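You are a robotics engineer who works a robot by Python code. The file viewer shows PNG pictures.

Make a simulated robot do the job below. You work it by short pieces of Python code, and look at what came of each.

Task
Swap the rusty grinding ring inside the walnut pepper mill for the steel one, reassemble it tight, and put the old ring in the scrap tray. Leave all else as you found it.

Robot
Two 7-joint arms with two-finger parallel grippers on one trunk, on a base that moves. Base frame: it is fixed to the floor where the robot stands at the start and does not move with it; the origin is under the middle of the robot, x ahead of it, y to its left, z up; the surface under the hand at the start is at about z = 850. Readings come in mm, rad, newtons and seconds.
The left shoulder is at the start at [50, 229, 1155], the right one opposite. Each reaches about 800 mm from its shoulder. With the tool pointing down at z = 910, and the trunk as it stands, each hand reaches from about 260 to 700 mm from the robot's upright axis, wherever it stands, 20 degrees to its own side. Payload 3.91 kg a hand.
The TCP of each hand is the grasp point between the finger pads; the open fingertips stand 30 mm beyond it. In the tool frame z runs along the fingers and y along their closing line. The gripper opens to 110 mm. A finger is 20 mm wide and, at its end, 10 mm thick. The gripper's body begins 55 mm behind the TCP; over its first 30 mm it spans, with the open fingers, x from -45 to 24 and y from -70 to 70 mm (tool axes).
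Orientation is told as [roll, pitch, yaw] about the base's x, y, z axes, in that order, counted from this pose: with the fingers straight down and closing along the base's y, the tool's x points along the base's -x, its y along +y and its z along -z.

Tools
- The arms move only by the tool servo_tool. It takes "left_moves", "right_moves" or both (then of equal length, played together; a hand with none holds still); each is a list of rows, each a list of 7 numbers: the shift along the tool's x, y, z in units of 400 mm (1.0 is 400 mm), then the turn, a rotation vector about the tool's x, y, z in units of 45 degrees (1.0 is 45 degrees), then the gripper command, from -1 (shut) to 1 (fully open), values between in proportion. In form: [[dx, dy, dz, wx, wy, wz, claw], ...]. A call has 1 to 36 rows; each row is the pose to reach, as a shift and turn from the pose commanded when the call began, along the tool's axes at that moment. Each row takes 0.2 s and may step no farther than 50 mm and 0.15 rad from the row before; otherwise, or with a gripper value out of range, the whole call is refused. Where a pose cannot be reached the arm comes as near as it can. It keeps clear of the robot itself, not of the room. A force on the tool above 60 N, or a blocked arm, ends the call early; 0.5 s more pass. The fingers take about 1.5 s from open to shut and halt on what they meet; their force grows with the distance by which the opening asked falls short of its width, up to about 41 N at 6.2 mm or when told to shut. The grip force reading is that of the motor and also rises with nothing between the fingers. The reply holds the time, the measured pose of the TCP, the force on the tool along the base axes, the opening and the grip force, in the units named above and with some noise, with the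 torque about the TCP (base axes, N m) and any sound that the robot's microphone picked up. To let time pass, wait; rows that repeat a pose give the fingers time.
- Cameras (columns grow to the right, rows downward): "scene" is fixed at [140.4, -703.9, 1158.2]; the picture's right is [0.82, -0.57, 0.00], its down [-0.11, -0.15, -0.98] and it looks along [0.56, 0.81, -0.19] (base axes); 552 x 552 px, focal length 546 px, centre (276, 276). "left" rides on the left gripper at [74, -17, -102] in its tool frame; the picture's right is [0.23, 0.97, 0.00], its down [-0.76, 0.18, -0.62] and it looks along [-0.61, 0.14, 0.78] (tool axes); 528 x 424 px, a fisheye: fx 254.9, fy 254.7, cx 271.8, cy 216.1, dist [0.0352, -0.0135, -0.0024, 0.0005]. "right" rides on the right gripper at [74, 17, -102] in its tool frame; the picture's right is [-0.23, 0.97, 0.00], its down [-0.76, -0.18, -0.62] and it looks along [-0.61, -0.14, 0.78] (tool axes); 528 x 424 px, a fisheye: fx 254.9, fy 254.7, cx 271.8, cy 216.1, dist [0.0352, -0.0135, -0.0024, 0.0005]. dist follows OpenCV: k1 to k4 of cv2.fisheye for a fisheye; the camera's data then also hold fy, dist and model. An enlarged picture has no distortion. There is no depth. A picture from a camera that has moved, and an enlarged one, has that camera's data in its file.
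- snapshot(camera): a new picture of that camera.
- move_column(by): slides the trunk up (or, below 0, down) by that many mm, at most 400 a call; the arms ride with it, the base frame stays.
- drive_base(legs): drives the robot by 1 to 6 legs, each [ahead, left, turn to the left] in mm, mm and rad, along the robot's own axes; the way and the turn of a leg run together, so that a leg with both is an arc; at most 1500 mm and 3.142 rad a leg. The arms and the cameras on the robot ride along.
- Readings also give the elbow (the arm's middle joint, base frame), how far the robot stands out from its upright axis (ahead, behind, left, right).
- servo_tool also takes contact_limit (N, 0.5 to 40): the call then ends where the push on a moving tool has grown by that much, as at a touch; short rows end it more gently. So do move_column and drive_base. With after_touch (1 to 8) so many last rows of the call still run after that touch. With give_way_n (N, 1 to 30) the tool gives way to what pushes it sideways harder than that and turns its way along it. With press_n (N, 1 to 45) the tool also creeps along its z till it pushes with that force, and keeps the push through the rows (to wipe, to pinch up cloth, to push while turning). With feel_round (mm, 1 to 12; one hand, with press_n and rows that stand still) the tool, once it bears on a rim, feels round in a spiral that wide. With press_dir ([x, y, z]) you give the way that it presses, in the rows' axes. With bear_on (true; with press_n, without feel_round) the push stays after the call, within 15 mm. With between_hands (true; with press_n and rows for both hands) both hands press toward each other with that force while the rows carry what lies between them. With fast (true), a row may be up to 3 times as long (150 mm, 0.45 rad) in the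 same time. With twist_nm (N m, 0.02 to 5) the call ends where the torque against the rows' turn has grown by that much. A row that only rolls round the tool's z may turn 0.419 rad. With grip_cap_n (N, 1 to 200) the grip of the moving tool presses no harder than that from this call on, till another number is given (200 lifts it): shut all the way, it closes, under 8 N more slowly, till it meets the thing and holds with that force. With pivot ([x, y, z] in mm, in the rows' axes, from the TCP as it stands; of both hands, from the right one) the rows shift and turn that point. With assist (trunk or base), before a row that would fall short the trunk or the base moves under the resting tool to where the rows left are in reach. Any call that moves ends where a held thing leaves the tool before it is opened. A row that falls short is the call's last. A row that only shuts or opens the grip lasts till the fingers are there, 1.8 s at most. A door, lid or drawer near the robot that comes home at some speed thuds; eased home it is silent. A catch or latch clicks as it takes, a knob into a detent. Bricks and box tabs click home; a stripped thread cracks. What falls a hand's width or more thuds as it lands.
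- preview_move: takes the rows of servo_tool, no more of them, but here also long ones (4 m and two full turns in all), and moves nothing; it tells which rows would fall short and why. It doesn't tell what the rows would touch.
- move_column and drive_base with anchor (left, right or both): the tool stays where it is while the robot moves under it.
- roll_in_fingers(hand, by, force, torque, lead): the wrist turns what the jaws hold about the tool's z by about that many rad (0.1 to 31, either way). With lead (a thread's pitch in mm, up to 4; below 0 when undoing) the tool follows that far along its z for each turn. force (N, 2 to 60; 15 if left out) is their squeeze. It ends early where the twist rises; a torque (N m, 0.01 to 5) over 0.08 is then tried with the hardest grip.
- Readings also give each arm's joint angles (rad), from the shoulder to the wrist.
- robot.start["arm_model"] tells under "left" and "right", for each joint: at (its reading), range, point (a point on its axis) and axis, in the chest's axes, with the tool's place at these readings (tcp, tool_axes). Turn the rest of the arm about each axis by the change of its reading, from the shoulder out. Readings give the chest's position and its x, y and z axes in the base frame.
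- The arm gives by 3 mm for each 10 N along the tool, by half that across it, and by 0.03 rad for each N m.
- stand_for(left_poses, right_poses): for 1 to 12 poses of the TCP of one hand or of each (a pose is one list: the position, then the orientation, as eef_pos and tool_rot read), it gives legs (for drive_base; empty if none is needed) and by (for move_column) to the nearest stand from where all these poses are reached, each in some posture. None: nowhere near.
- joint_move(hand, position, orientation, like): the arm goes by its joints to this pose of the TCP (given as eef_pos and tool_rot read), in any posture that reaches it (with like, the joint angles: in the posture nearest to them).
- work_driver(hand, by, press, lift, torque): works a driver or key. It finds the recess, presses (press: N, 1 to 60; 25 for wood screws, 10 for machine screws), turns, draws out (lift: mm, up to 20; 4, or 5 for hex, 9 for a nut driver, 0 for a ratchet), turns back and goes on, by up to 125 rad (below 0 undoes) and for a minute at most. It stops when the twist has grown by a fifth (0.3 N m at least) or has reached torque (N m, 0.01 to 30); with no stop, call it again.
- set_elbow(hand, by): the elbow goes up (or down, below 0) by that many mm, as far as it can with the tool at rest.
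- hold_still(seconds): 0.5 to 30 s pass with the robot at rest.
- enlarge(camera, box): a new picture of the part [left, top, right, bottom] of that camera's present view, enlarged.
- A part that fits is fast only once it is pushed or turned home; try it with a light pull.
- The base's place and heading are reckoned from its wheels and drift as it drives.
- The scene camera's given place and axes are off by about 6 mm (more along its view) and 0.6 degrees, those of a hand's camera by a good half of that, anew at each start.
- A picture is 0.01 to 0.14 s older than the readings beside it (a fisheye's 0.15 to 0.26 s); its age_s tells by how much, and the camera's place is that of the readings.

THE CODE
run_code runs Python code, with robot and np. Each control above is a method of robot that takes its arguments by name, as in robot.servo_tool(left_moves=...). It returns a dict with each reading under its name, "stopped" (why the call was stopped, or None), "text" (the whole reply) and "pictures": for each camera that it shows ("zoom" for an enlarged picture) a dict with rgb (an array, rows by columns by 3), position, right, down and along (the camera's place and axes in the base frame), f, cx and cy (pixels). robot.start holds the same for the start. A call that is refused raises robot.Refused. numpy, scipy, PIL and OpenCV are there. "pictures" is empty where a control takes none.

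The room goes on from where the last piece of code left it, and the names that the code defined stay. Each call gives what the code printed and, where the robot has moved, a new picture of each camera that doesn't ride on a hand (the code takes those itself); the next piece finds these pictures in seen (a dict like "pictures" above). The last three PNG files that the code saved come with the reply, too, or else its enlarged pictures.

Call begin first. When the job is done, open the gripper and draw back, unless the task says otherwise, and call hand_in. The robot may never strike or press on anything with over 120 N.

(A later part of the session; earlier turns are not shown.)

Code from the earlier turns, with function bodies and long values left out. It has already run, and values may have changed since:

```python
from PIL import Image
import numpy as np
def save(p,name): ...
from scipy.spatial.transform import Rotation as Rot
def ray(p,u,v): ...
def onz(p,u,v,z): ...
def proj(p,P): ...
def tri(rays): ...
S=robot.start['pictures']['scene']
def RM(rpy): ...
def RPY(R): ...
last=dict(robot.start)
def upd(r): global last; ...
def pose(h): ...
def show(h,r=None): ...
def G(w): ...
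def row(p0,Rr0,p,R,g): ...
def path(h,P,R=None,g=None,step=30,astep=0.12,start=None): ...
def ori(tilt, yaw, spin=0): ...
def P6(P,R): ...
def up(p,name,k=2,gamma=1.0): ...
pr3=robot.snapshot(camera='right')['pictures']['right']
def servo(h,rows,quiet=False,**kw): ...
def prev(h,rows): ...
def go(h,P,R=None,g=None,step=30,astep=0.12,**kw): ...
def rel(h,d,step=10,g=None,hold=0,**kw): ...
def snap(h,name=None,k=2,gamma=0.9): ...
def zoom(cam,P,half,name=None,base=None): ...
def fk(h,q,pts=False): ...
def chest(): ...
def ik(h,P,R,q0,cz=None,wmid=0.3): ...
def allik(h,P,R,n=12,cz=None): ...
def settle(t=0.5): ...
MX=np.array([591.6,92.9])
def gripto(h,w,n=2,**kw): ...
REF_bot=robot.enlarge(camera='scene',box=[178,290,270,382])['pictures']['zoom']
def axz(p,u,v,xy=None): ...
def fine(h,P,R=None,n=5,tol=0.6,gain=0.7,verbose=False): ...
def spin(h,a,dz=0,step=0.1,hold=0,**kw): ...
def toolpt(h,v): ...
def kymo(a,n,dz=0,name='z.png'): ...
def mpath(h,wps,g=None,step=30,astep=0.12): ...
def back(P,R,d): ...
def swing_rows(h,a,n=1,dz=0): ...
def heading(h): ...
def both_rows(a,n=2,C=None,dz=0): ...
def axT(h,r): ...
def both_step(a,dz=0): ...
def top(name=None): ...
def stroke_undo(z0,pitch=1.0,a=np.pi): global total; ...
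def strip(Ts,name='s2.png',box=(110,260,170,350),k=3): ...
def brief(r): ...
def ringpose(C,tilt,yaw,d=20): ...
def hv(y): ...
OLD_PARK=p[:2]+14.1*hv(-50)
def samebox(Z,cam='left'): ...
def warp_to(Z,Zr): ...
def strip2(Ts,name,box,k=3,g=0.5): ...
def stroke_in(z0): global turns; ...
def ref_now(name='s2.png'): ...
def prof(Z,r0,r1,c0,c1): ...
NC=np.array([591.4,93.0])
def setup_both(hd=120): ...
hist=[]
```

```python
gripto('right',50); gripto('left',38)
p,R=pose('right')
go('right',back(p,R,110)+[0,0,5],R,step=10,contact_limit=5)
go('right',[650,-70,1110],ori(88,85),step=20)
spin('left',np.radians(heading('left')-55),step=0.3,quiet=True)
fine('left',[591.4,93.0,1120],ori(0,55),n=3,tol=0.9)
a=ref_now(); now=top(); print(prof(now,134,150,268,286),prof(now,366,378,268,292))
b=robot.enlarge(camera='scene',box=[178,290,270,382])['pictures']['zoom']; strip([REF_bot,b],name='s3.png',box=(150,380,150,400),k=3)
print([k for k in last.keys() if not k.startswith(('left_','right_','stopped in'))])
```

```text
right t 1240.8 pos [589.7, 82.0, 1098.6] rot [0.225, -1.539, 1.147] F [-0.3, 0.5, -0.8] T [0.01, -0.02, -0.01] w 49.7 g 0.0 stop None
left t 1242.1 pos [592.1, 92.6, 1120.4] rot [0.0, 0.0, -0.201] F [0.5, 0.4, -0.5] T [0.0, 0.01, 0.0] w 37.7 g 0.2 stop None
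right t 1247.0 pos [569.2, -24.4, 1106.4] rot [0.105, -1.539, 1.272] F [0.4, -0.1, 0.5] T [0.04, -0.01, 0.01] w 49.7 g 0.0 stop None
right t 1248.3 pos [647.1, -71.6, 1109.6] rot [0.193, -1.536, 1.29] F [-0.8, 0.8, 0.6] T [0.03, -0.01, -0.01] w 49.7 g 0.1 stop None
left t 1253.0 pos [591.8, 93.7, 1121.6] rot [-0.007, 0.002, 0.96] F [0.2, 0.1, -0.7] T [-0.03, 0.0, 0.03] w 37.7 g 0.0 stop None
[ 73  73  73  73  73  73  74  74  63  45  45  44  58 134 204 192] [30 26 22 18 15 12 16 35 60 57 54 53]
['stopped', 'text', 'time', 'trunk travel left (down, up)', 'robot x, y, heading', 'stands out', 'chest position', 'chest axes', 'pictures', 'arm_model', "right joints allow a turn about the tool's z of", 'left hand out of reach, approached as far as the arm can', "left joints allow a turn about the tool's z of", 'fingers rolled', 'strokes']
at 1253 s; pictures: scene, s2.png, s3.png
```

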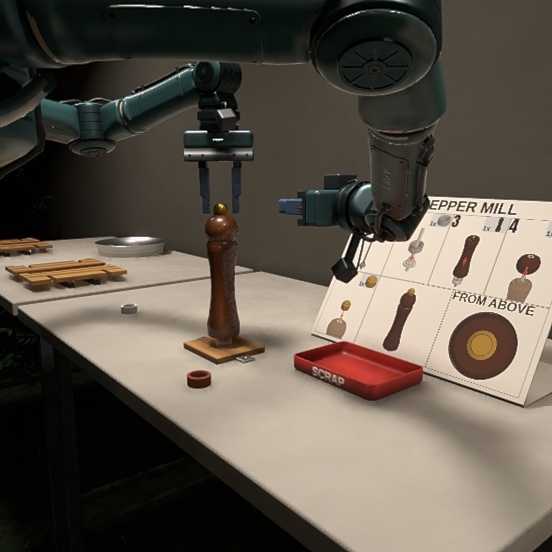

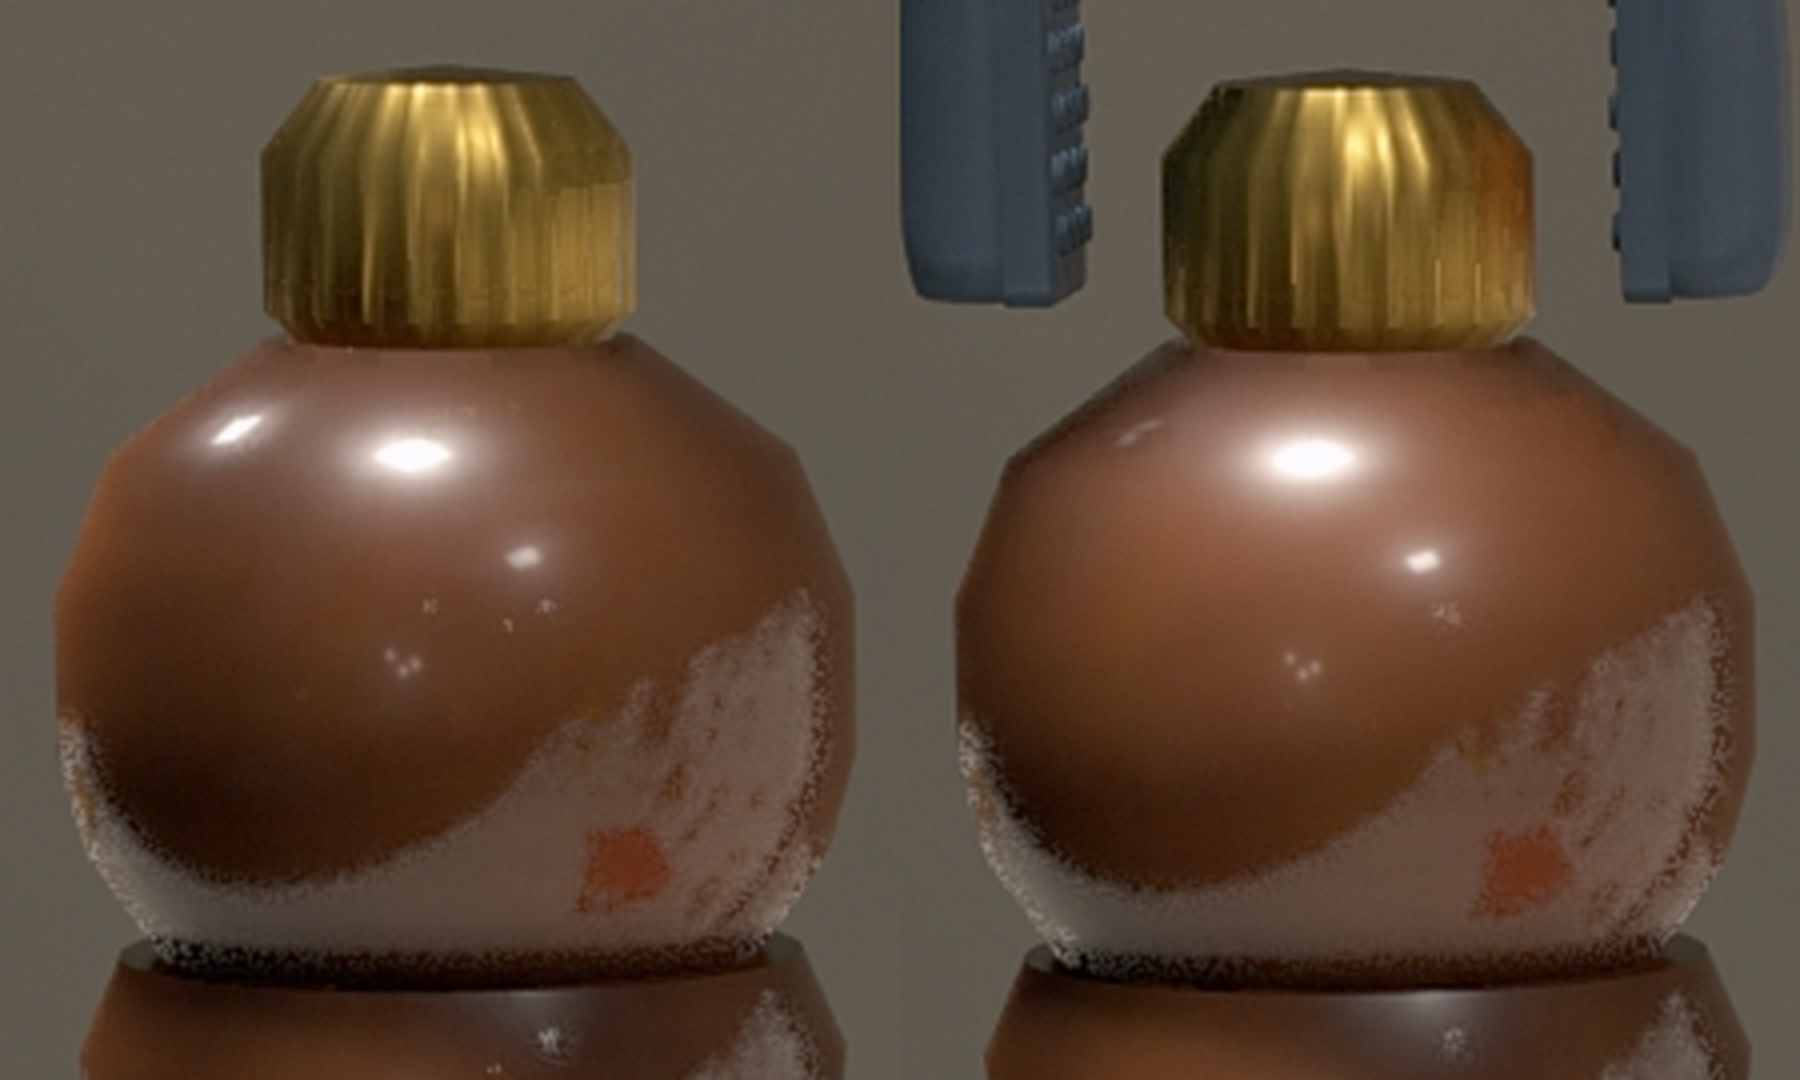

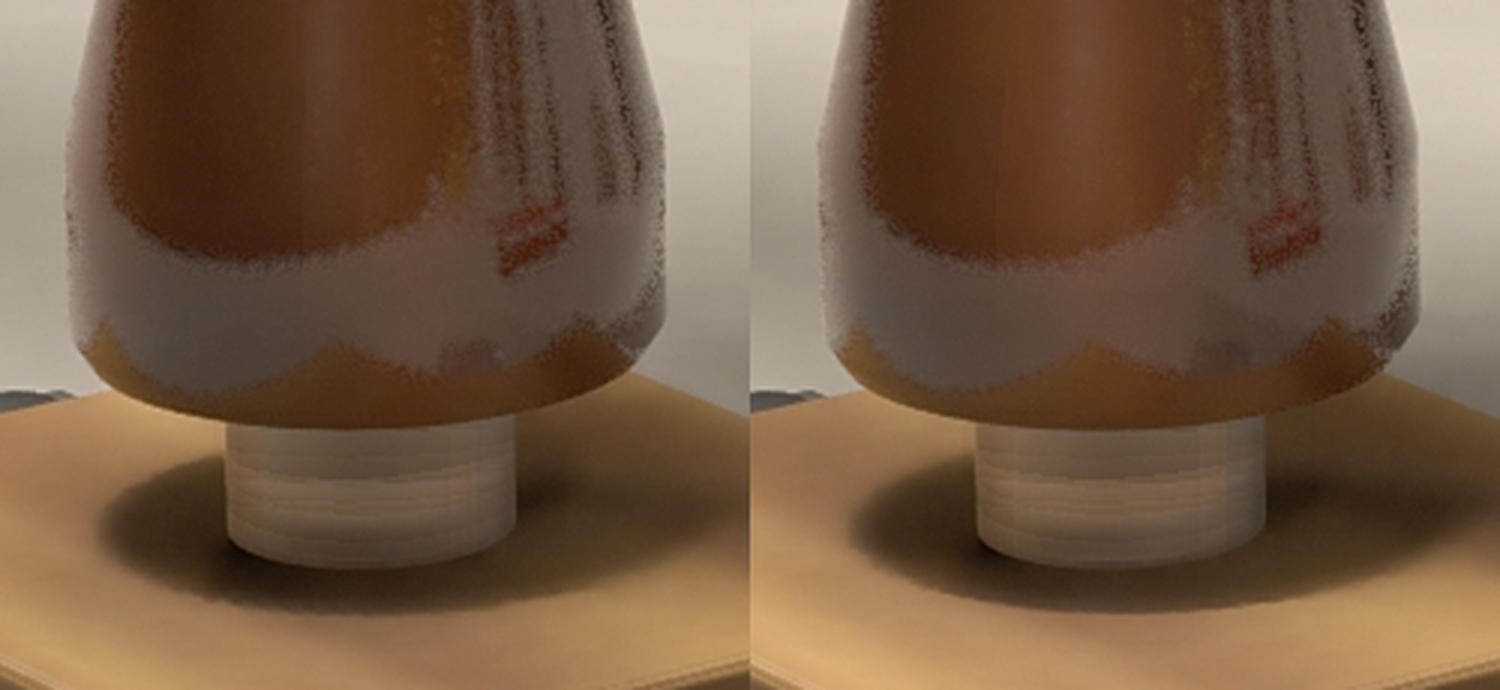

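```python
gripto('left',36,quiet=True)
spin('left',np.radians(heading('left')+2),step=0.3,quiet=True)
fine('left',[591.4,93.0,1119.8],ori(0,-2),n=3,tol=0.8)
Rs=ori(88,88); Pn=back([591.4,93.0,1099.3],Rs,10)
rows=mpath('right',[(back(Pn,Rs,90),Rs)],g=G(50),step=15); servo('right',rows)
fine('right',back(Pn,Rs,75),Rs,n=2,tol=0.8)
go('right',Pn,Rs,step=4,contact_limit=3)
setup_both(120)
hist=[];ims=[]
for i in range(17):
    t,r=both_step(-0.04); hist.append(t)
    ims.append(robot.enlarge(camera='left',box=[228,132,316,220])['pictures']['zoom'])
    if np.linalg.norm(r['left_mean force'])>12 or (len(hist)>3 and np.mean(hist[-2:])>0.55) or (len(hist)>8 and np.mean(hist[-2:])<0.2): break
zoom('left',[*MX,1097],70,'l.png');
```

```text
left t 1257.7 pos [591.7, 93.0, 1120.1] rot [-0.002, 0.0, -0.035] F [-1.1, -0.1, -0.4] T [-0.01, 0.0, -0.01] w 35.3 g 0.1 stop None
right t 1259.4 pos [589.1, -8.5, 1102.1] rot [-0.14, -1.531, 1.674] F [-0.3, 0.0, 0.3] T [-0.01, 0.03, -0.02] w 49.7 g 0.1 stop None
right t 1262.1 pos [587.8, 9.4, 1103.7] rot [0.046, -1.535, 1.488] F [0.9, 1.0, 0.4] T [-0.02, -0.01, -0.01] w 49.7 g 0.1 stop None
right t 1266.4 pos [591.5, 82.7, 1099.7] rot [0.057, -1.536, 1.486] F [-0.3, 0.2, -0.6] T [0.01, 0.0, -0.03] w 49.7 g 0.1 stop None
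[]
right t 1272.5 pos [596.2, 85.8, 1100.0] rot [-0.004, -1.535, 2.105] F [0.0, -0.4, 0.2] T [0.0, 0.02, 0.04] w 49.7 g 0.0 stop None
left t 1276.1 pos [590.5, 92.9, 1119.9] rot [-0.006, -0.001, 0.524] F [-0.2, -0.2, 0.6] T [0.0, -0.02, 0.0] w 35.3 g 0.1 stop None
left t 1279.9 pos [590.5, 93.0, 1119.9] rot [-0.006, -0.001, 0.524] F [0.7, 0.4, -0.3] T [0.04, -0.02, 0.04] w 24.7 g 41.1 stop None
right t 1279.9 pos [595.6, 85.9, 1099.7] rot [0.005, -1.537, 2.09] F [-0.6, 0.6, 0.5] T [0.01, -0.01, 0.04] w 24.8 g 38.9 stop None
118.0 27.7 T 0.05 -0.00 sum 0.05 [0.57, -1.01, -0.07] [-0.56, 2.0, 0.06] 24.7 24.8 [590.5, 92.8, 1119.9] []
115.6 25.4 T 0.05 0.01 sum 0.06 [-1.64, -0.13, 0.06] [0.71, 1.75, -0.22] 24.7 24.8 [591.6, 91.8, 1120.6] []
113.3 23.2 T 0.09 0.12 sum 0.21 [-1.14, 0.09, 0.31] [0.9, 0.62, 0.03] 24.7 24.8 [591.1, 92.0, 1120.6] []
111.4 21.3 T 0.13 0.12 sum 0.25 [-1.34, -0.4, 0.1] [-0.16, 2.22, -0.51] 24.7 24.8 [591.4, 93.7, 1119.9] []
109.0 19.0 T 0.21 0.14 sum 0.35 [-0.97, -0.4, 0.22] [-0.75, 1.87, -0.22] 24.7 24.8 [591.3, 93.9, 1119.9] []
106.3 16.8 T 0.25 0.17 sum 0.42 [-0.93, -0.02, 0.62] [-0.62, 1.24, -0.2] 24.7 24.8 [591.5, 93.9, 1119.9] []
104.5 14.3 T 0.25 0.20 sum 0.45 [-1.72, 1.18, 0.34] [-0.74, 1.11, 0.06] 24.7 24.8 [591.4, 93.6, 1119.9] []
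102.2 12.0 T 0.20 0.15 sum 0.35 [-1.08, 2.05, 0.05] [-0.19, -0.86, -0.01] 24.7 24.8 [591.5, 93.5, 1119.9] []
99.7 9.7 T 0.20 0.13 sum 0.33 [-1.97, 2.09, 0.51] [0.07, -0.46, 0.11] 24.7 24.8 [591.5, 93.7, 1119.9] []
97.5 7.3 T 0.19 0.14 sum 0.33 [-1.87, 0.74, 0.95] [0.87, 0.58, -0.07] 25.1 24.7 [591.7, 93.5, 1119.9] []
95.0 5.0 T 0.22 0.16 sum 0.38 [-0.68, 2.21, 0.59] [-0.61, -0.78, -0.15] 25.1 24.7 [591.4, 93.3, 1119.9] []
92.8 2.8 T 0.19 0.19 sum 0.38 [-0.98, -0.08, 0.59] [-0.06, 1.29, -0.09] 25.0 24.7 [591.5, 93.5, 1119.9] []
90.6 0.8 T 0.23 0.21 sum 0.44 [1.41, 1.9, 0.35] [-2.2, 0.3, -0.37] 25.0 24.7 [591.4, 93.5, 1119.9] []
88.4 -1.8 T 0.20 0.21 sum 0.42 [1.24, 2.3, 0.32] [-1.79, 0.01, 0.11] 25.0 24.6 [591.8, 91.7, 1120.8] []
86.3 -3.8 T 0.23 0.19 sum 0.42 [0.64, 3.72, 0.8] [-2.13, -1.58, -0.21] 24.6 24.6 [591.1, 91.3, 1121.1] []
83.8 -6.3 T 0.19 0.20 sum 0.39 [0.76, 3.0, 0.92] [-2.65, -1.08, 0.34] 24.7 24.7 [591.3, 91.3, 1121.1] []
81.5 -8.4 T 0.18 0.20 sum 0.37 [-0.09, 4.06, 0.84] [-1.64, -2.77, -0.01] 24.7 24.7 [590.7, 91.6, 1121.1] []
at 1304 s; pictures: scene, l.png
```

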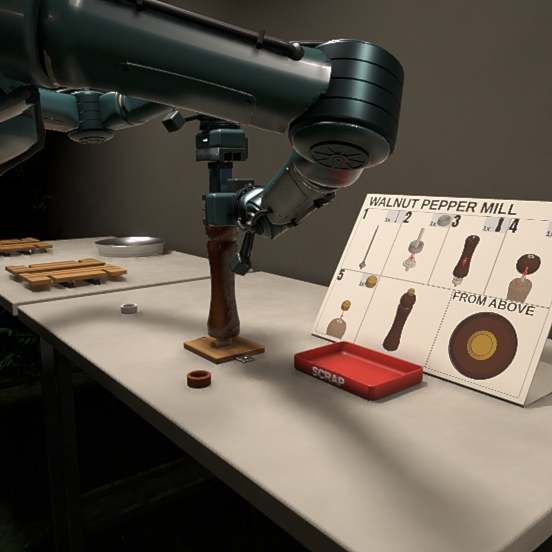

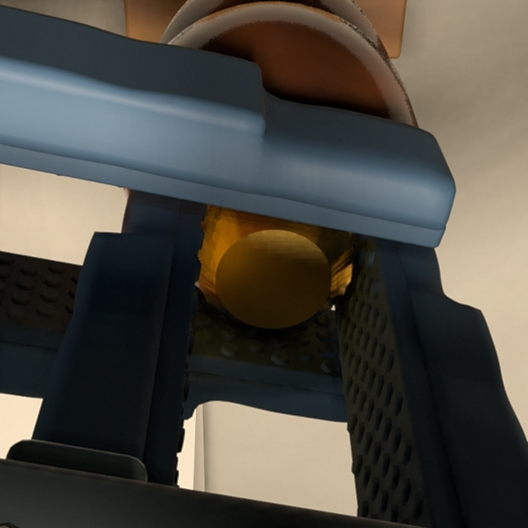

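```python
a=np.vstack([Z['rgb'][250:330,130:450] for Z in ims[4::1]]).astype(float); a=(255*np.clip(a/160,0,1)**0.6).astype(np.uint8)
Image.fromarray(a).resize((960,a.shape[0]),Image.LANCZOS).save('z.png')
gripto('right',50); gripto('left',38)
p,R=pose('right')
go('right',back(p,R,110)+[0,0,5],R,step=10,contact_limit=5)
go('right',[640,-100,1110],ori(88,85),step=20)
rel('left',[0,0,60],step=10,contact_limit=5)
go('left',[540,280,1200],ori(0,0),g=1.0)
a=ref_now(); now=top(); print(prof(now,134,150,268,286),prof(now,366,378,268,292))
print([k for k in last.keys() if not k.startswith(('left_','right_','stopped in'))])
```

```text
right t 1305.5 pos [590.8, 84.5, 1100.1] rot [-0.012, -1.535, 1.424] F [0.1, -0.3, -0.4] T [0.01, 0.03, -0.01] w 49.8 g 0.1 stop None
left t 1306.9 pos [590.9, 92.8, 1119.9] rot [0.002, -0.006, -0.155] F [-0.3, -0.4, -0.5] T [0.03, -0.03, -0.04] w 38.0 g 0.0 stop None
right t 1311.8 pos [572.7, -24.4, 1108.9] rot [-0.005, -1.533, 1.421] F [0.6, -0.2, -0.6] T [-0.01, -0.01, -0.01] w 49.8 g 0.0 stop None
right t 1313.4 pos [638.6, -99.7, 1108.8] rot [0.215, -1.535, 1.268] F [0.6, -0.4, -0.2] T [-0.03, -0.05, -0.01] w 49.8 g 0.1 stop None
left t 1316.2 pos [591.4, 91.4, 1178.5] rot [0.0, -0.006, -0.155] F [-0.3, -1.1, 0.4] T [0.0, -0.01, 0.0] w 38.0 g 0.0 stop None
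left t 1318.2 pos [539.0, 281.3, 1203.0] rot [-0.001, 0.006, -0.005] F [0.4, -0.2, 0.7] T [0.02, 0.0, 0.01] w 109.4 g 0.0 stop None
[ 74  74  74  74  75  75  76  79 100 122 122 116 126 213 248 247] [31 27 22 18 15 13 15 30 48 47 44 44]
['stopped', 'text', 'time', 'trunk travel left (down, up)', 'robot x, y, heading', 'stands out', 'chest position', 'chest axes', 'pictures', 'arm_model', "right joints allow a turn about the tool's z of", 'left hand out of reach, approached as far as the arm can', "left joints allow a turn about the tool's z of", 'fingers rolled', 'strokes']
at 1318 s; pictures: scene, z.png, s2.png
```

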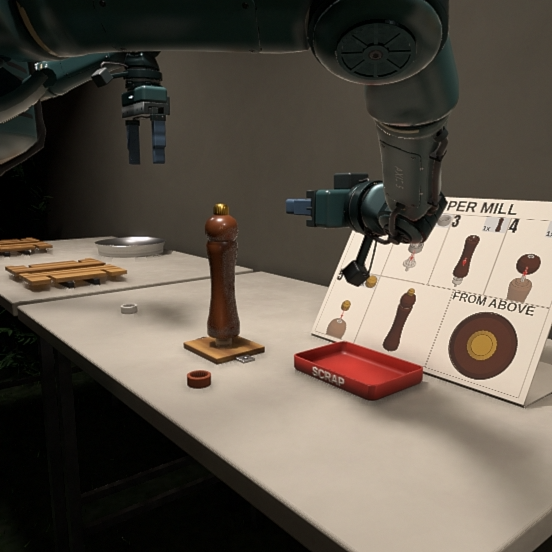

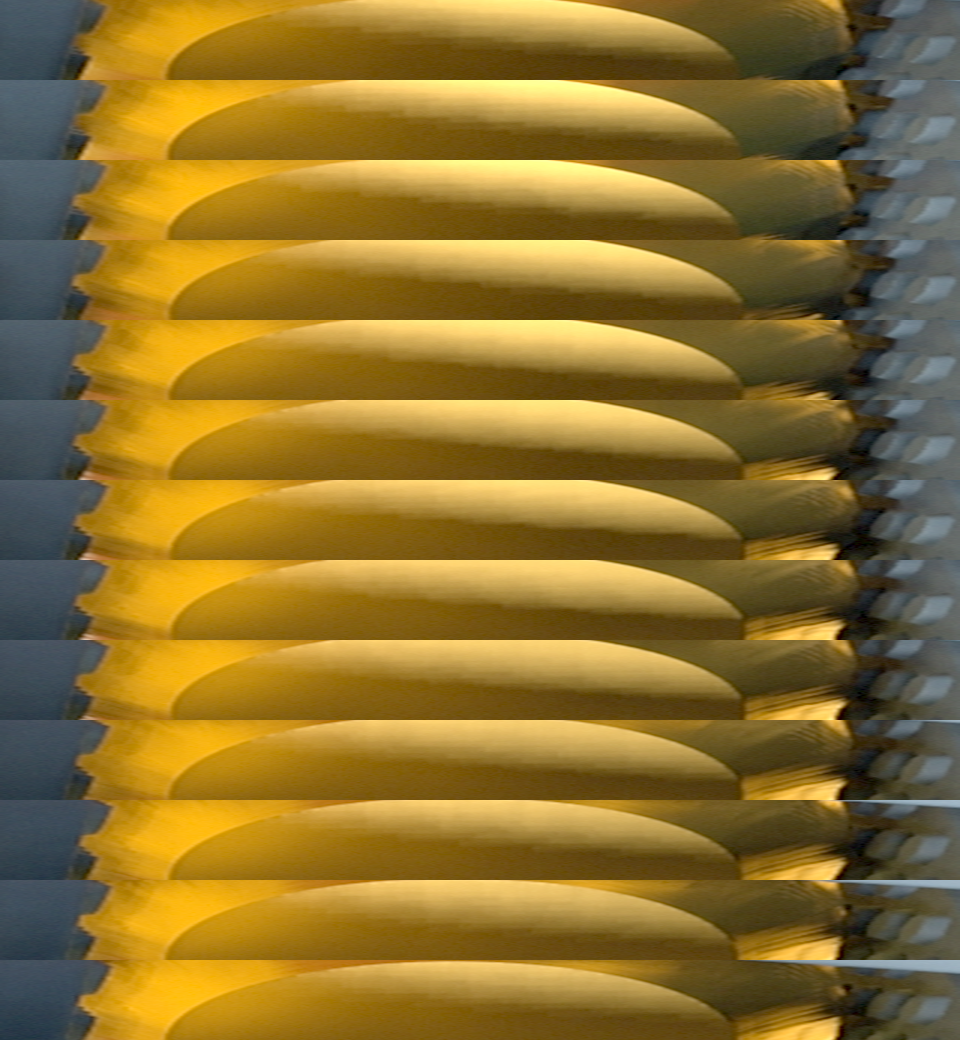

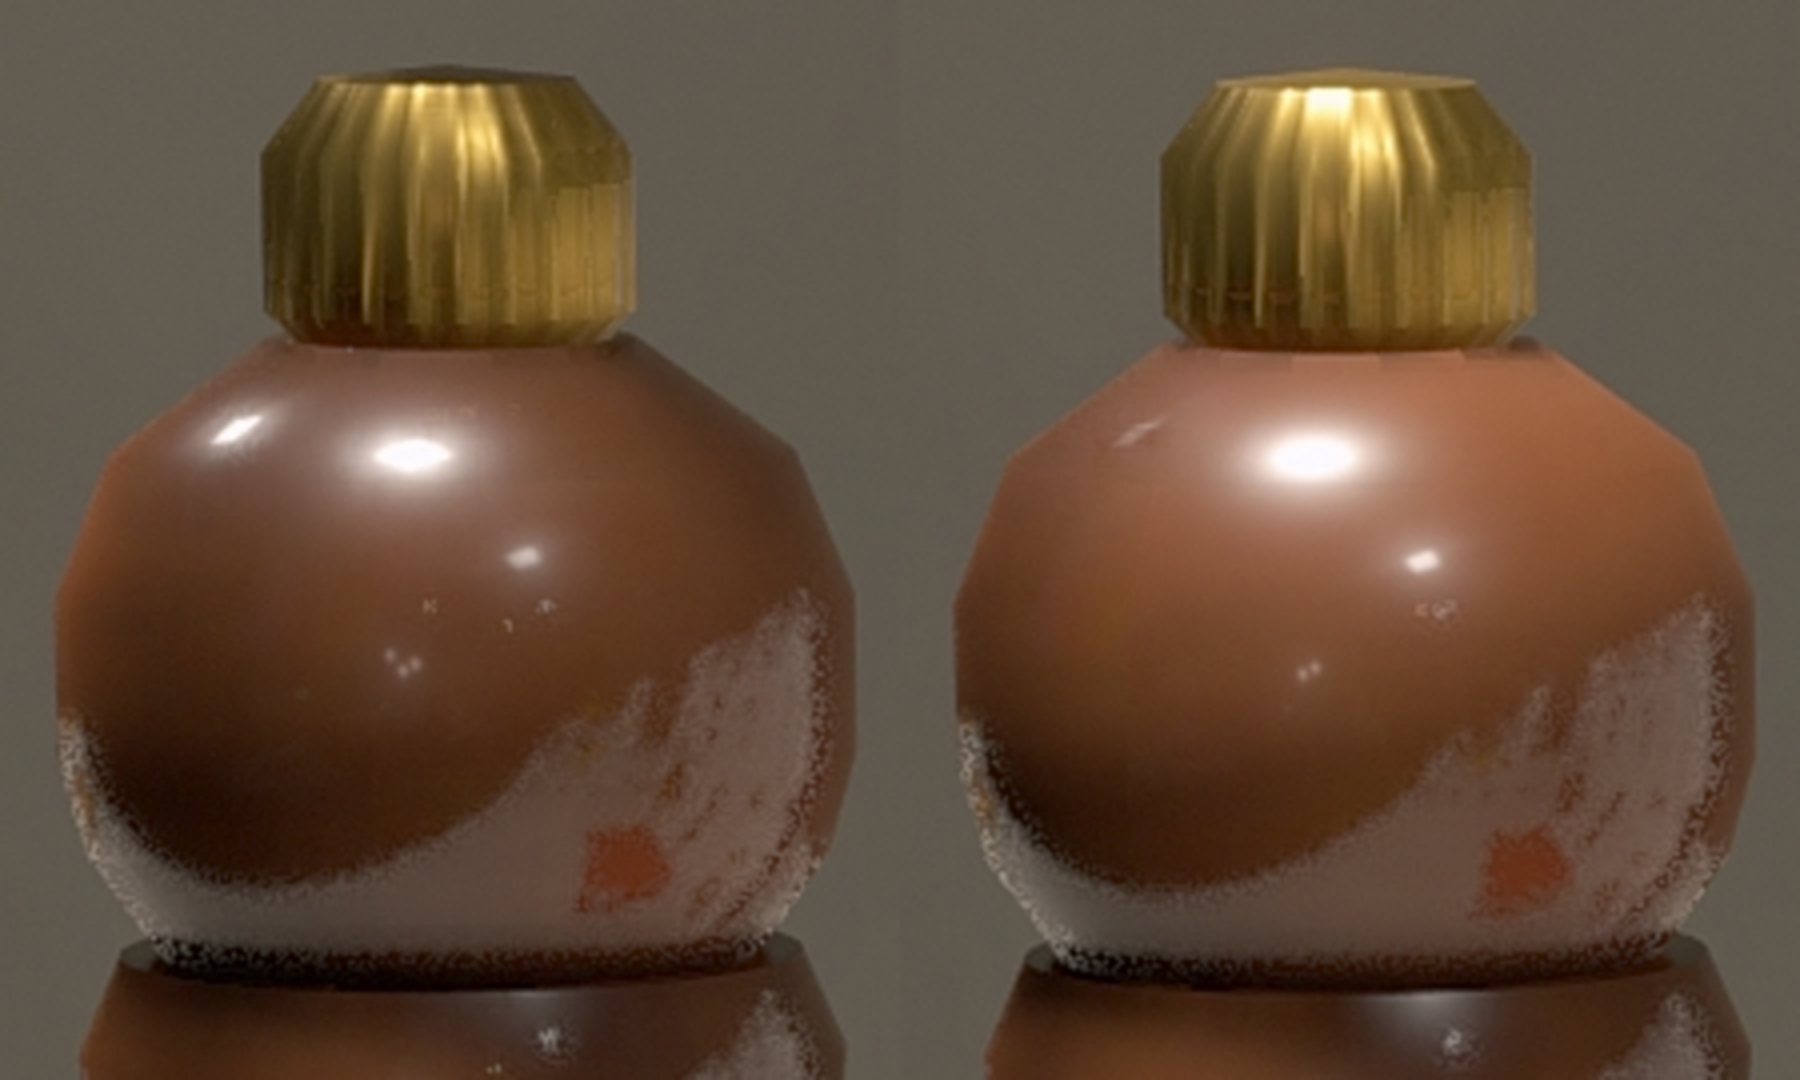

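```python
Rd=ori(0,20)
rows=mpath('right',[([610,-170,1130],ori(60,60)),([560,-190,1100],ori(20,30)),([500,-90,1020],Rd),([*OLD_PARK,950],Rd)],g=G(65),step=25); t=prev('right',rows); print(len(rows),t)
if 'every row' in t:
    servo('right',rows,contact_limit=6); settle(); print(last['right_joint angles'],last['right_elbow'])
    p=snap('right','r.png'); RZ=zoom('right',[*OLD_PARK,866],36,'r2.png')
```

```text
24 right hand would fall short: row 6, 7, 8, 9, 10, 11, 12, 13, 14, 15, 16, 17, 18, 19, 20, 21, 22, 23, 24 (row 6: joint 3, 5 at its end (1 is at the shoulder); short by 6.0 mm and 0.052 rad; another posture of the arm reaches the last pose; with assist the robot looks for a place from which the rows are in reach)
at 1318 s; pictures: scene
```

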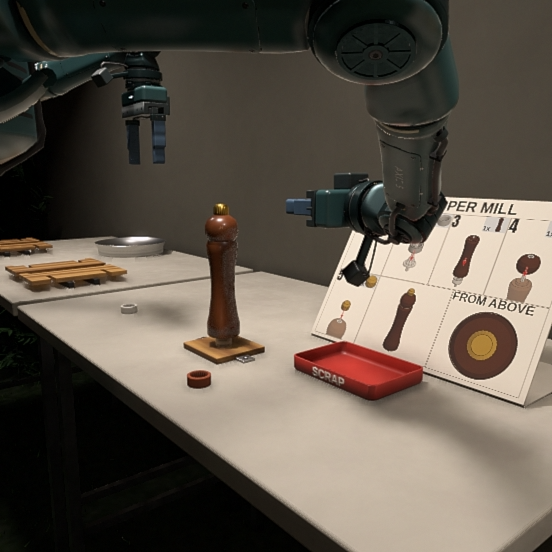

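```python
rows=mpath('right',[([570,-220,1200],ori(85,75))],step=20); t=prev('right',rows); print(t)
if 'every row' in t: servo('right',rows)
qa=np.array(last['right_joint angles']); print(qa)
PT=np.array([540,-240,1130])
s=ik('right',PT,Rd,np.array([1.8,0.9,-1.6,1.9,-1.3,1.6,-2.3]),wmid=0.02); print(s)
c,C=chest()
for t in np.linspace(0,1,9):
    P,R,PP=fk('right',qa+(s[0]-qa)*t,True); print(c+C@P,c+C@PP[5],c+C@PP[3],R[:,2])
```

```text
every row is in reach
right t 1320.4 pos [570.7, -220.3, 1199.4] rot [-0.016, -1.492, 1.326] F [0.1, 0.5, -0.3] T [-0.01, -0.03, 0.05] w 49.8 g 0.1 stop None
[ 2.15  1.32 -2.46  1.9  -2.88 -0.82 -1.98]
(array([ 1.8 ,  1.01, -1.72,  2.01, -1.44,  1.56, -2.5 ]), np.float64(0.0), np.float64(0.45), array([ 359.81, -480.69, 1320.81]))
[ 570.61 -222.69 1199.2 ] [ 521.29 -405.54 1214.41] [ 266.01 -526.01 1317.84] [ 0.26  0.96 -0.08]
[ 624.33 -221.99 1213.25] [ 529.62 -385.87 1229.8 ] [ 277.78 -521.9  1321.73] [ 0.5   0.86 -0.09]
[ 665.14 -228.56 1215.62] [ 536.31 -365.21 1244.39] [ 289.71 -517.3  1324.63] [ 0.68  0.72 -0.15]
[ 689.37 -237.26 1205.42] [ 541.27 -343.9  1258.27] [ 301.7  -512.22 1326.51] [ 0.78  0.56 -0.28]
[ 694.39 -243.73 1185.22] [ 544.45 -322.3  1271.5 ] [ 313.68 -506.69 1327.38] [ 0.79  0.41 -0.45]
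[ 679.22 -245.67 1160.59] [ 545.86 -300.76 1284.19] [ 325.56 -500.75 1327.23] [ 0.7   0.29 -0.65]
[ 645.19 -243.49 1138.78] [ 545.52 -279.64 1296.44] [ 337.25 -494.42 1326.07] [ 0.52  0.19 -0.83]
[ 596.45 -240.14 1126.88] [ 543.51 -259.28 1308.35] [ 348.7  -487.72 1323.93] [ 0.28  0.1  -0.96]
[ 540. -240. 1130.] [ 539.96 -240.02 1320.  ] [ 359.81 -480.69 1320.81] [-0.  0. -1.]
at 1320 s; pictures: scene
```

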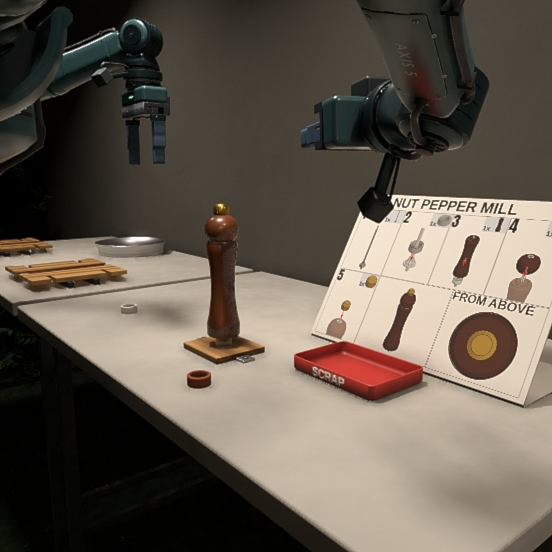

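```python
r=upd(robot.joint_move(hand='right',position=[float(x) for x in PT],orientation=[float(x) for x in RPY(Rd)],like=[float(x) for x in s[0]])); show('right'); print(brief(r),last['right_joint angles'])
rows=mpath('right',[([500,-90,1020],Rd),([*OLD_PARK,940],Rd)],g=G(65),step=25); t=prev('right',rows); print(len(rows),t)
if 'every row' in t:
    servo('right',rows,contact_limit=6); settle(); print(last['right_joint angles'],last['right_elbow'])
    p=snap('right','r.png'); RZ=zoom('right',[*OLD_PARK,866],36,'r2.png')
```

```text
right t 1324.1 pos [538.7, -240.1, 1129.7] rot [-0.003, -0.002, 0.352] F [-0.1, 0.4, 0.1] T [0.0, -0.02, 0.02] w 49.8 g 0.0 stop None
[] [1.752, 1.016, -1.667, 2.019, -1.463, 1.583, -2.492]
13 every row is in reach
right t 1336.5 pos [487.4, -20.9, 942.3] rot [0.003, 0.003, 0.352] F [-0.4, 0.1, 0.0] T [-0.02, -0.01, 0.0] w 64.8 g 0.0 stop None
[1.386, 0.323, -1.869, 1.854, -1.845, 1.283, -1.894] [475.2, -307.3, 1222.3]
at 1337 s; pictures: scene, r.png, r2.png
```

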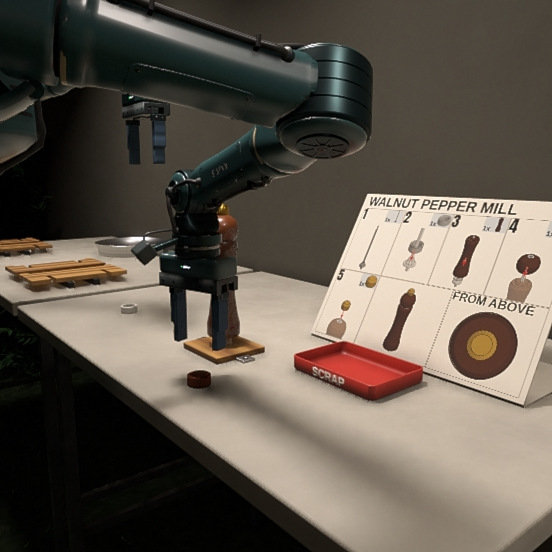

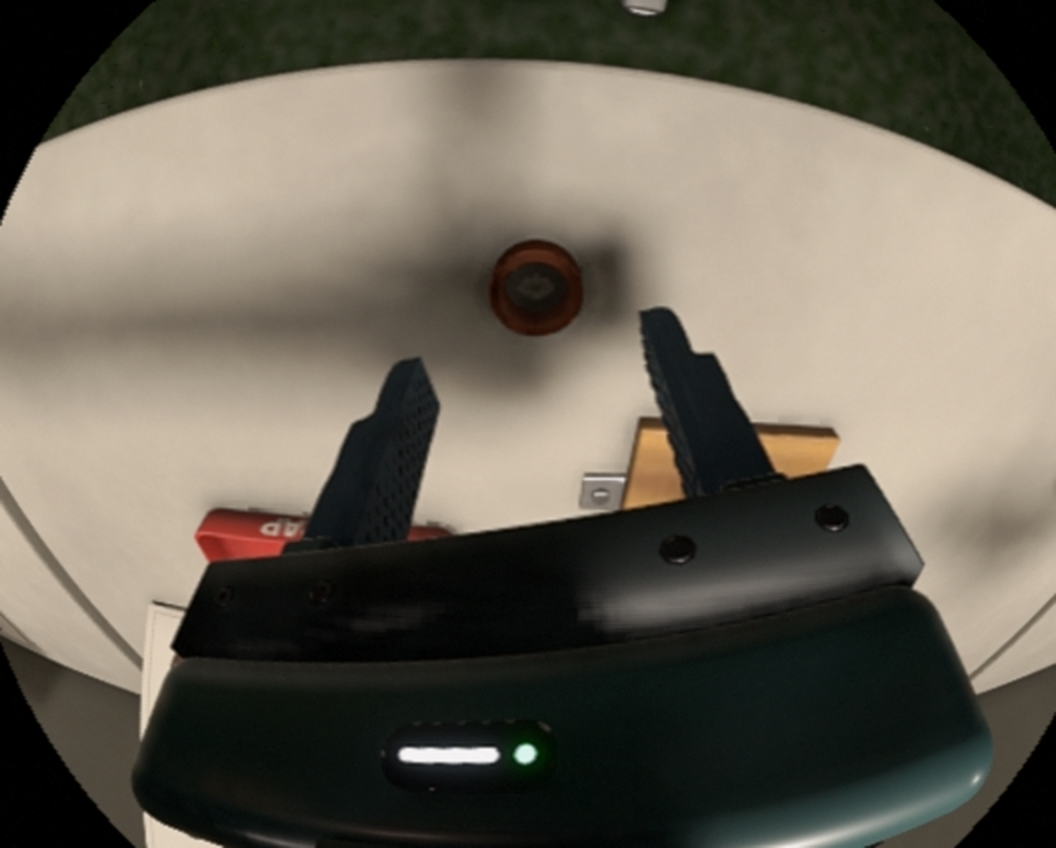

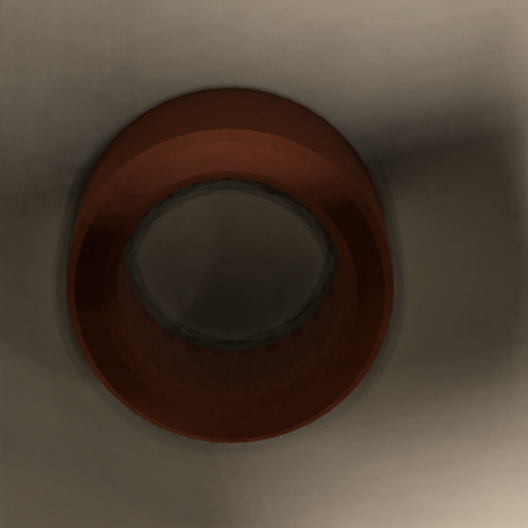

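```python
print(onz(RZ,231,286,866))
cs=np.array([onz(pr3,u/2,v/2,872) for u,v in ((468,252),(643,206),(670,323),(506,363))]); print(cs,cs.mean(0))
TR=cs.mean(0)[:2]+[-5,0]
go('right',[*OLD_PARK,886],Rd,step=4,contact_limit=3)
fine('right',[*OLD_PARK,883.5],Rd,n=3,tol=0.9)
gripto('right',42); gripto('right',0,grip_cap_n=20); settle(); show('right')
rel('right',[0,0,50],step=8,hold=2); print(last['right_mean force'])
Rd2=ori(0,5)
rows=mpath('right',[([540,-100,960],Rd2),([*TR,950],Rd2),([*TR,915],Rd2)],step=20); t=prev('right',rows); print(len(rows),t)
if 'every row' in t and last['right_gripper_width']>30:
    servo('right',rows,contact_limit=6); snap('right','r.png')
```

```text
[486.53 -24.56 866.  ]
[[ 645.78 -216.32  872.  ]
 [ 638.02  -58.27  872.  ]
 [ 756.59  -47.95  872.  ]
 [ 765.81 -213.77  872.  ]] [ 701.55 -134.08  872.  ]
right t 1340.5 pos [483.8, -20.6, 885.2] rot [0.004, 0.004, 0.344] F [-0.2, 0.4, -0.4] T [0.04, -0.02, 0.02] w 64.8 g 0.1 stop None
right t 1343.6 pos [484.0, -21.9, 884.5] rot [-0.004, -0.003, 0.352] F [0.4, -0.2, -0.1] T [-0.01, -0.01, -0.01] w 64.8 g 0.0 stop None
right t 1344.6 pos [484.3, -22.1, 884.4] rot [0.004, 0.003, 0.35] F [0.6, 0.9, 0.1] T [0.02, 0.01, -0.03] w 41.6 g 0.1 stop None
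right t 1346.8 pos [484.2, -22.1, 884.4] rot [0.004, 0.003, 0.35] F [-0.1, 0.4, -0.3] T [0.0, 0.03, -0.02] w 0.7 g 0.0 stop None
right t 1347.3 pos [484.2, -22.1, 884.4] rot [0.004, 0.003, 0.35] F [0.3, 0.2, 0.1] T [0.01, 0.01, -0.04] w 0.7 g 0.1 stop None
right t 1349.2 pos [484.0, -21.1, 934.3] rot [0.004, 0.003, 0.35] F [0.2, -0.3, 0.3] T [-0.02, 0.02, -0.03] w 0.7 g 0.0 stop None
[-0.36, 0.17, -0.2]
17 every row is in reach
at 1349 s; pictures: scene
```

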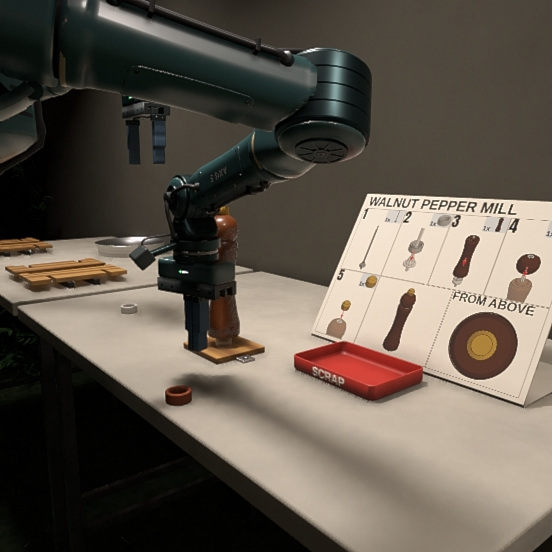

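```python
gripto('right',70); settle(); show('right')
p=snap('right','r.png')
e=onz(S,178.5,390,866); print(e, onz(S,199,375.5,866))
zs=zoom('scene',e,46,'s2.png'); RZ2=zoom('right',e,45,'r2.png')
```

```text
right t 1350.6 pos [484.0, -21.1, 934.2] rot [0.004, 0.003, 0.35] F [-0.6, 0.6, 0.2] T [-0.03, -0.03, 0.01] w 69.5 g 0.1 stop None
right t 1351.1 pos [484.0, -21.1, 934.2] rot [0.004, 0.003, 0.35] F [0.1, -0.2, 0.3] T [0.01, 0.01, 0.03] w 69.5 g 0.0 stop None
[432.36 -49.66 866.  ] [480.14 -16.81 866.  ]
at 1351 s; pictures: scene, r.png, s2.png, r2.png
```

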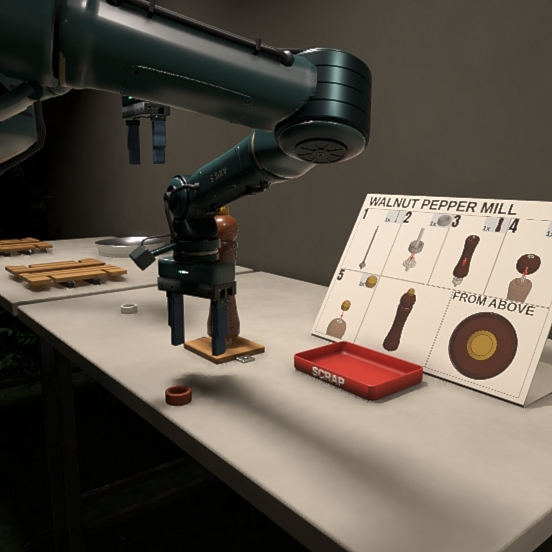

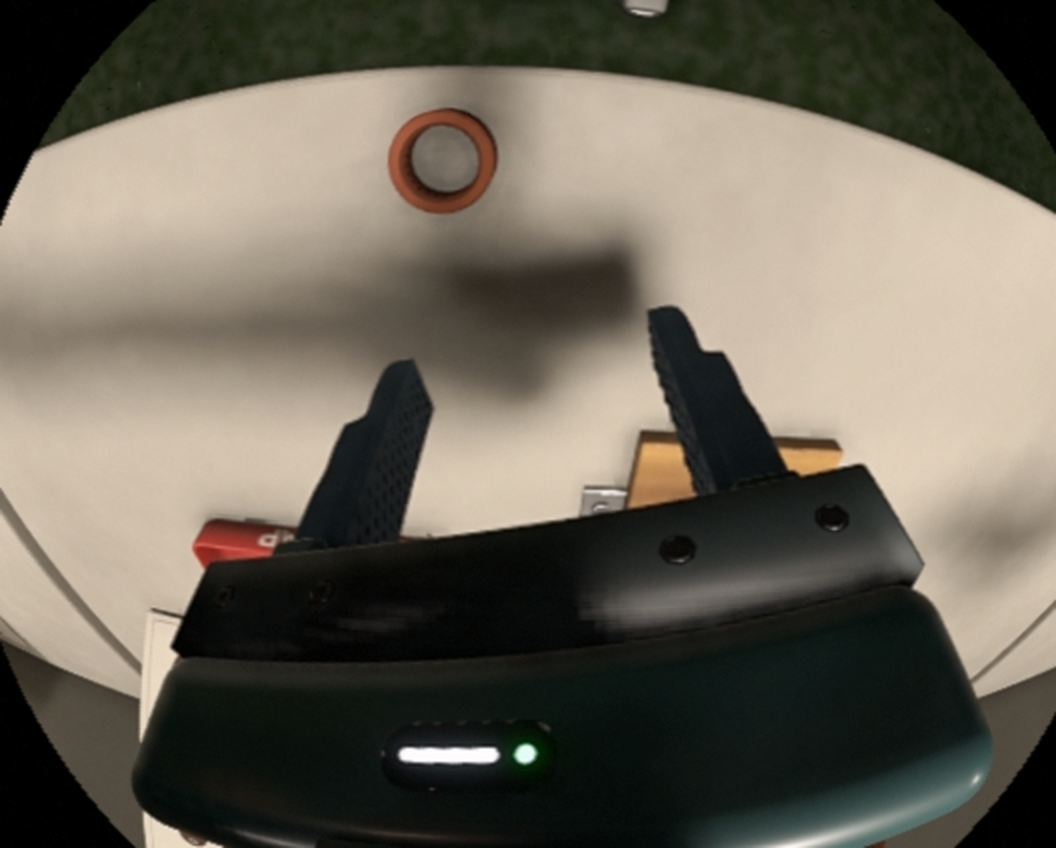

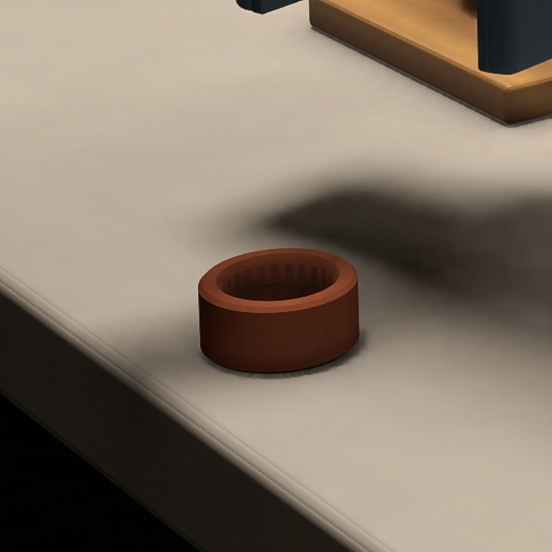

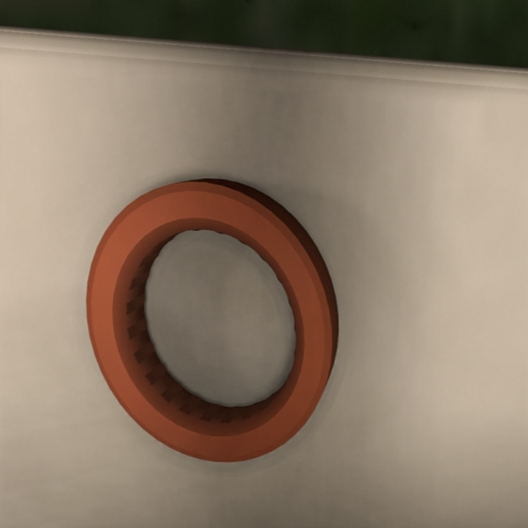

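```python
e0=onz(RZ2,209,322,866); print(e0)
RV={}
for yaw in (5,95):
    rows=path('right',[e0[0],e0[1],930],ori(0,yaw),step=15); t=prev('right',rows); print(t)
    if 'every row' in t:
        servo('right',rows); settle(0.6); show('right'); print(last['right_joint angles'])
        RV[yaw]=(zoom('right',e0,40,f'z{yaw}.png'),pose('right'))
```

```text
[436.39 -60.52 866.  ]
every row is in reach
right t 1352.6 pos [438.2, -60.8, 930.3] rot [0.0, -0.004, 0.094] F [0.2, 0.1, -0.3] T [0.01, -0.01, 0.02] w 69.5 g 0.1 stop None
right t 1353.2 pos [438.2, -60.4, 930.0] rot [-0.002, -0.004, 0.094] F [0.9, -0.5, 0.3] T [-0.01, 0.0, -0.01] w 69.5 g 0.0 stop None
[1.333, 0.452, -1.913, 2.075, -1.991, 1.3, -1.513]
every row is in reach
right t 1356.4 pos [433.9, -62.2, 929.9] rot [-0.005, 0.0, 1.656] F [-0.1, 1.0, 0.6] T [-0.01, 0.0, 0.0] w 69.5 g 0.0 stop None
right t 1357.0 pos [433.9, -62.1, 929.9] rot [-0.003, 0.0, 1.653] F [0.3, 0.2, 0.2] T [0.01, -0.01, 0.0] w 69.5 g 0.1 stop None
[1.506, 0.382, -2.094, 2.082, -1.92, 1.133, -2.998]
at 1357 s; pictures: scene, z5.png, z95.png
```

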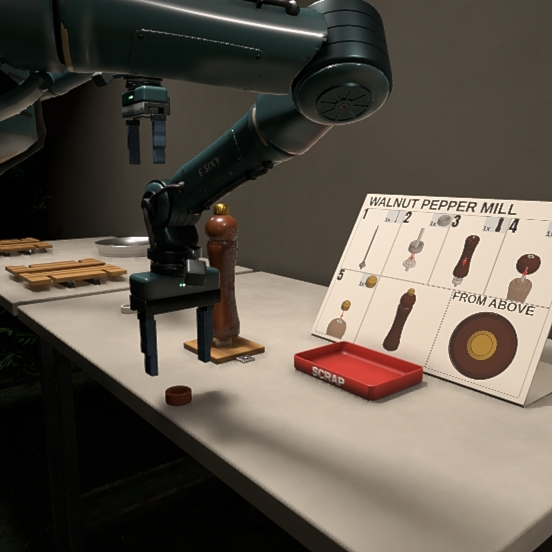

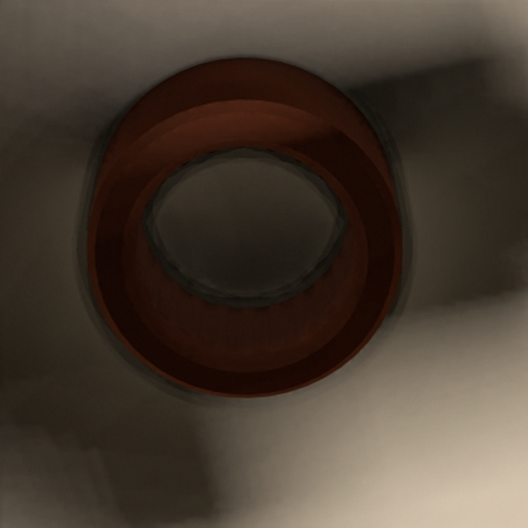

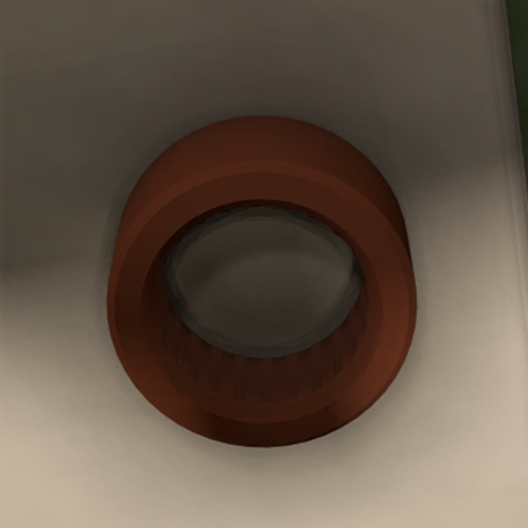

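```python
a=onz(RV[5][0],245,249,865.5)[:2]; b=onz(RV[95][0],262,305,865.5)[:2]; print(a,b)
Q=lambda d: Rot.from_euler('z',d,degrees=True).as_matrix()[:2,:2]
e=np.linalg.solve(Q(5.4)-Q(94.7),a-b); RING=a-Q(5.4)@e; print('e',e,'ring',RING,' earlier place by this calibration',onz(RZ,231,286,865.5)[:2]-Q(20)@e)
Rg=ori(0,85)
go('right',[*RING,915],Rg,step=8)
fine('right',[*RING,900],Rg,n=2)
go('right',[*RING,884],Rg,step=2,contact_limit=3)
fine('right',[*RING,882.5],Rg,n=3,tol=0.9)
zoom('right',[*RING,860],70,'r.png'); zoom('scene',[*RING,875],46,'s2.png');
```

```text
[433.02 -62.21] [437.29 -57.16]
e [-0.02 -4.7 ] ring [432.6  -57.53]  earlier place by this calibration [485.15 -20.11]
right t 1357.9 pos [434.1, -55.7, 915.1] rot [0.001, -0.002, 1.48] F [-0.3, -0.2, 0.6] T [0.0, -0.01, 0.03] w 69.5 g 0.1 stop None
right t 1360.6 pos [432.5, -58.7, 900.6] rot [0.005, 0.007, 1.483] F [0.2, 0.1, -0.1] T [-0.01, 0.02, 0.02] w 69.5 g 0.0 stop None
right t 1362.7 pos [434.8, -57.6, 883.3] rot [0.003, -0.001, 1.482] F [0.6, -0.5, 1.5] T [0.01, 0.02, 0.04] w 69.5 g 0.0 stop None
right t 1366.3 pos [432.3, -58.0, 882.8] rot [0.002, -0.002, 1.482] F [-0.2, -1.0, -0.4] T [0.0, -0.02, -0.02] w 69.5 g 0.1 stop None
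at 1366 s; pictures: scene, r.png, s2.png
```

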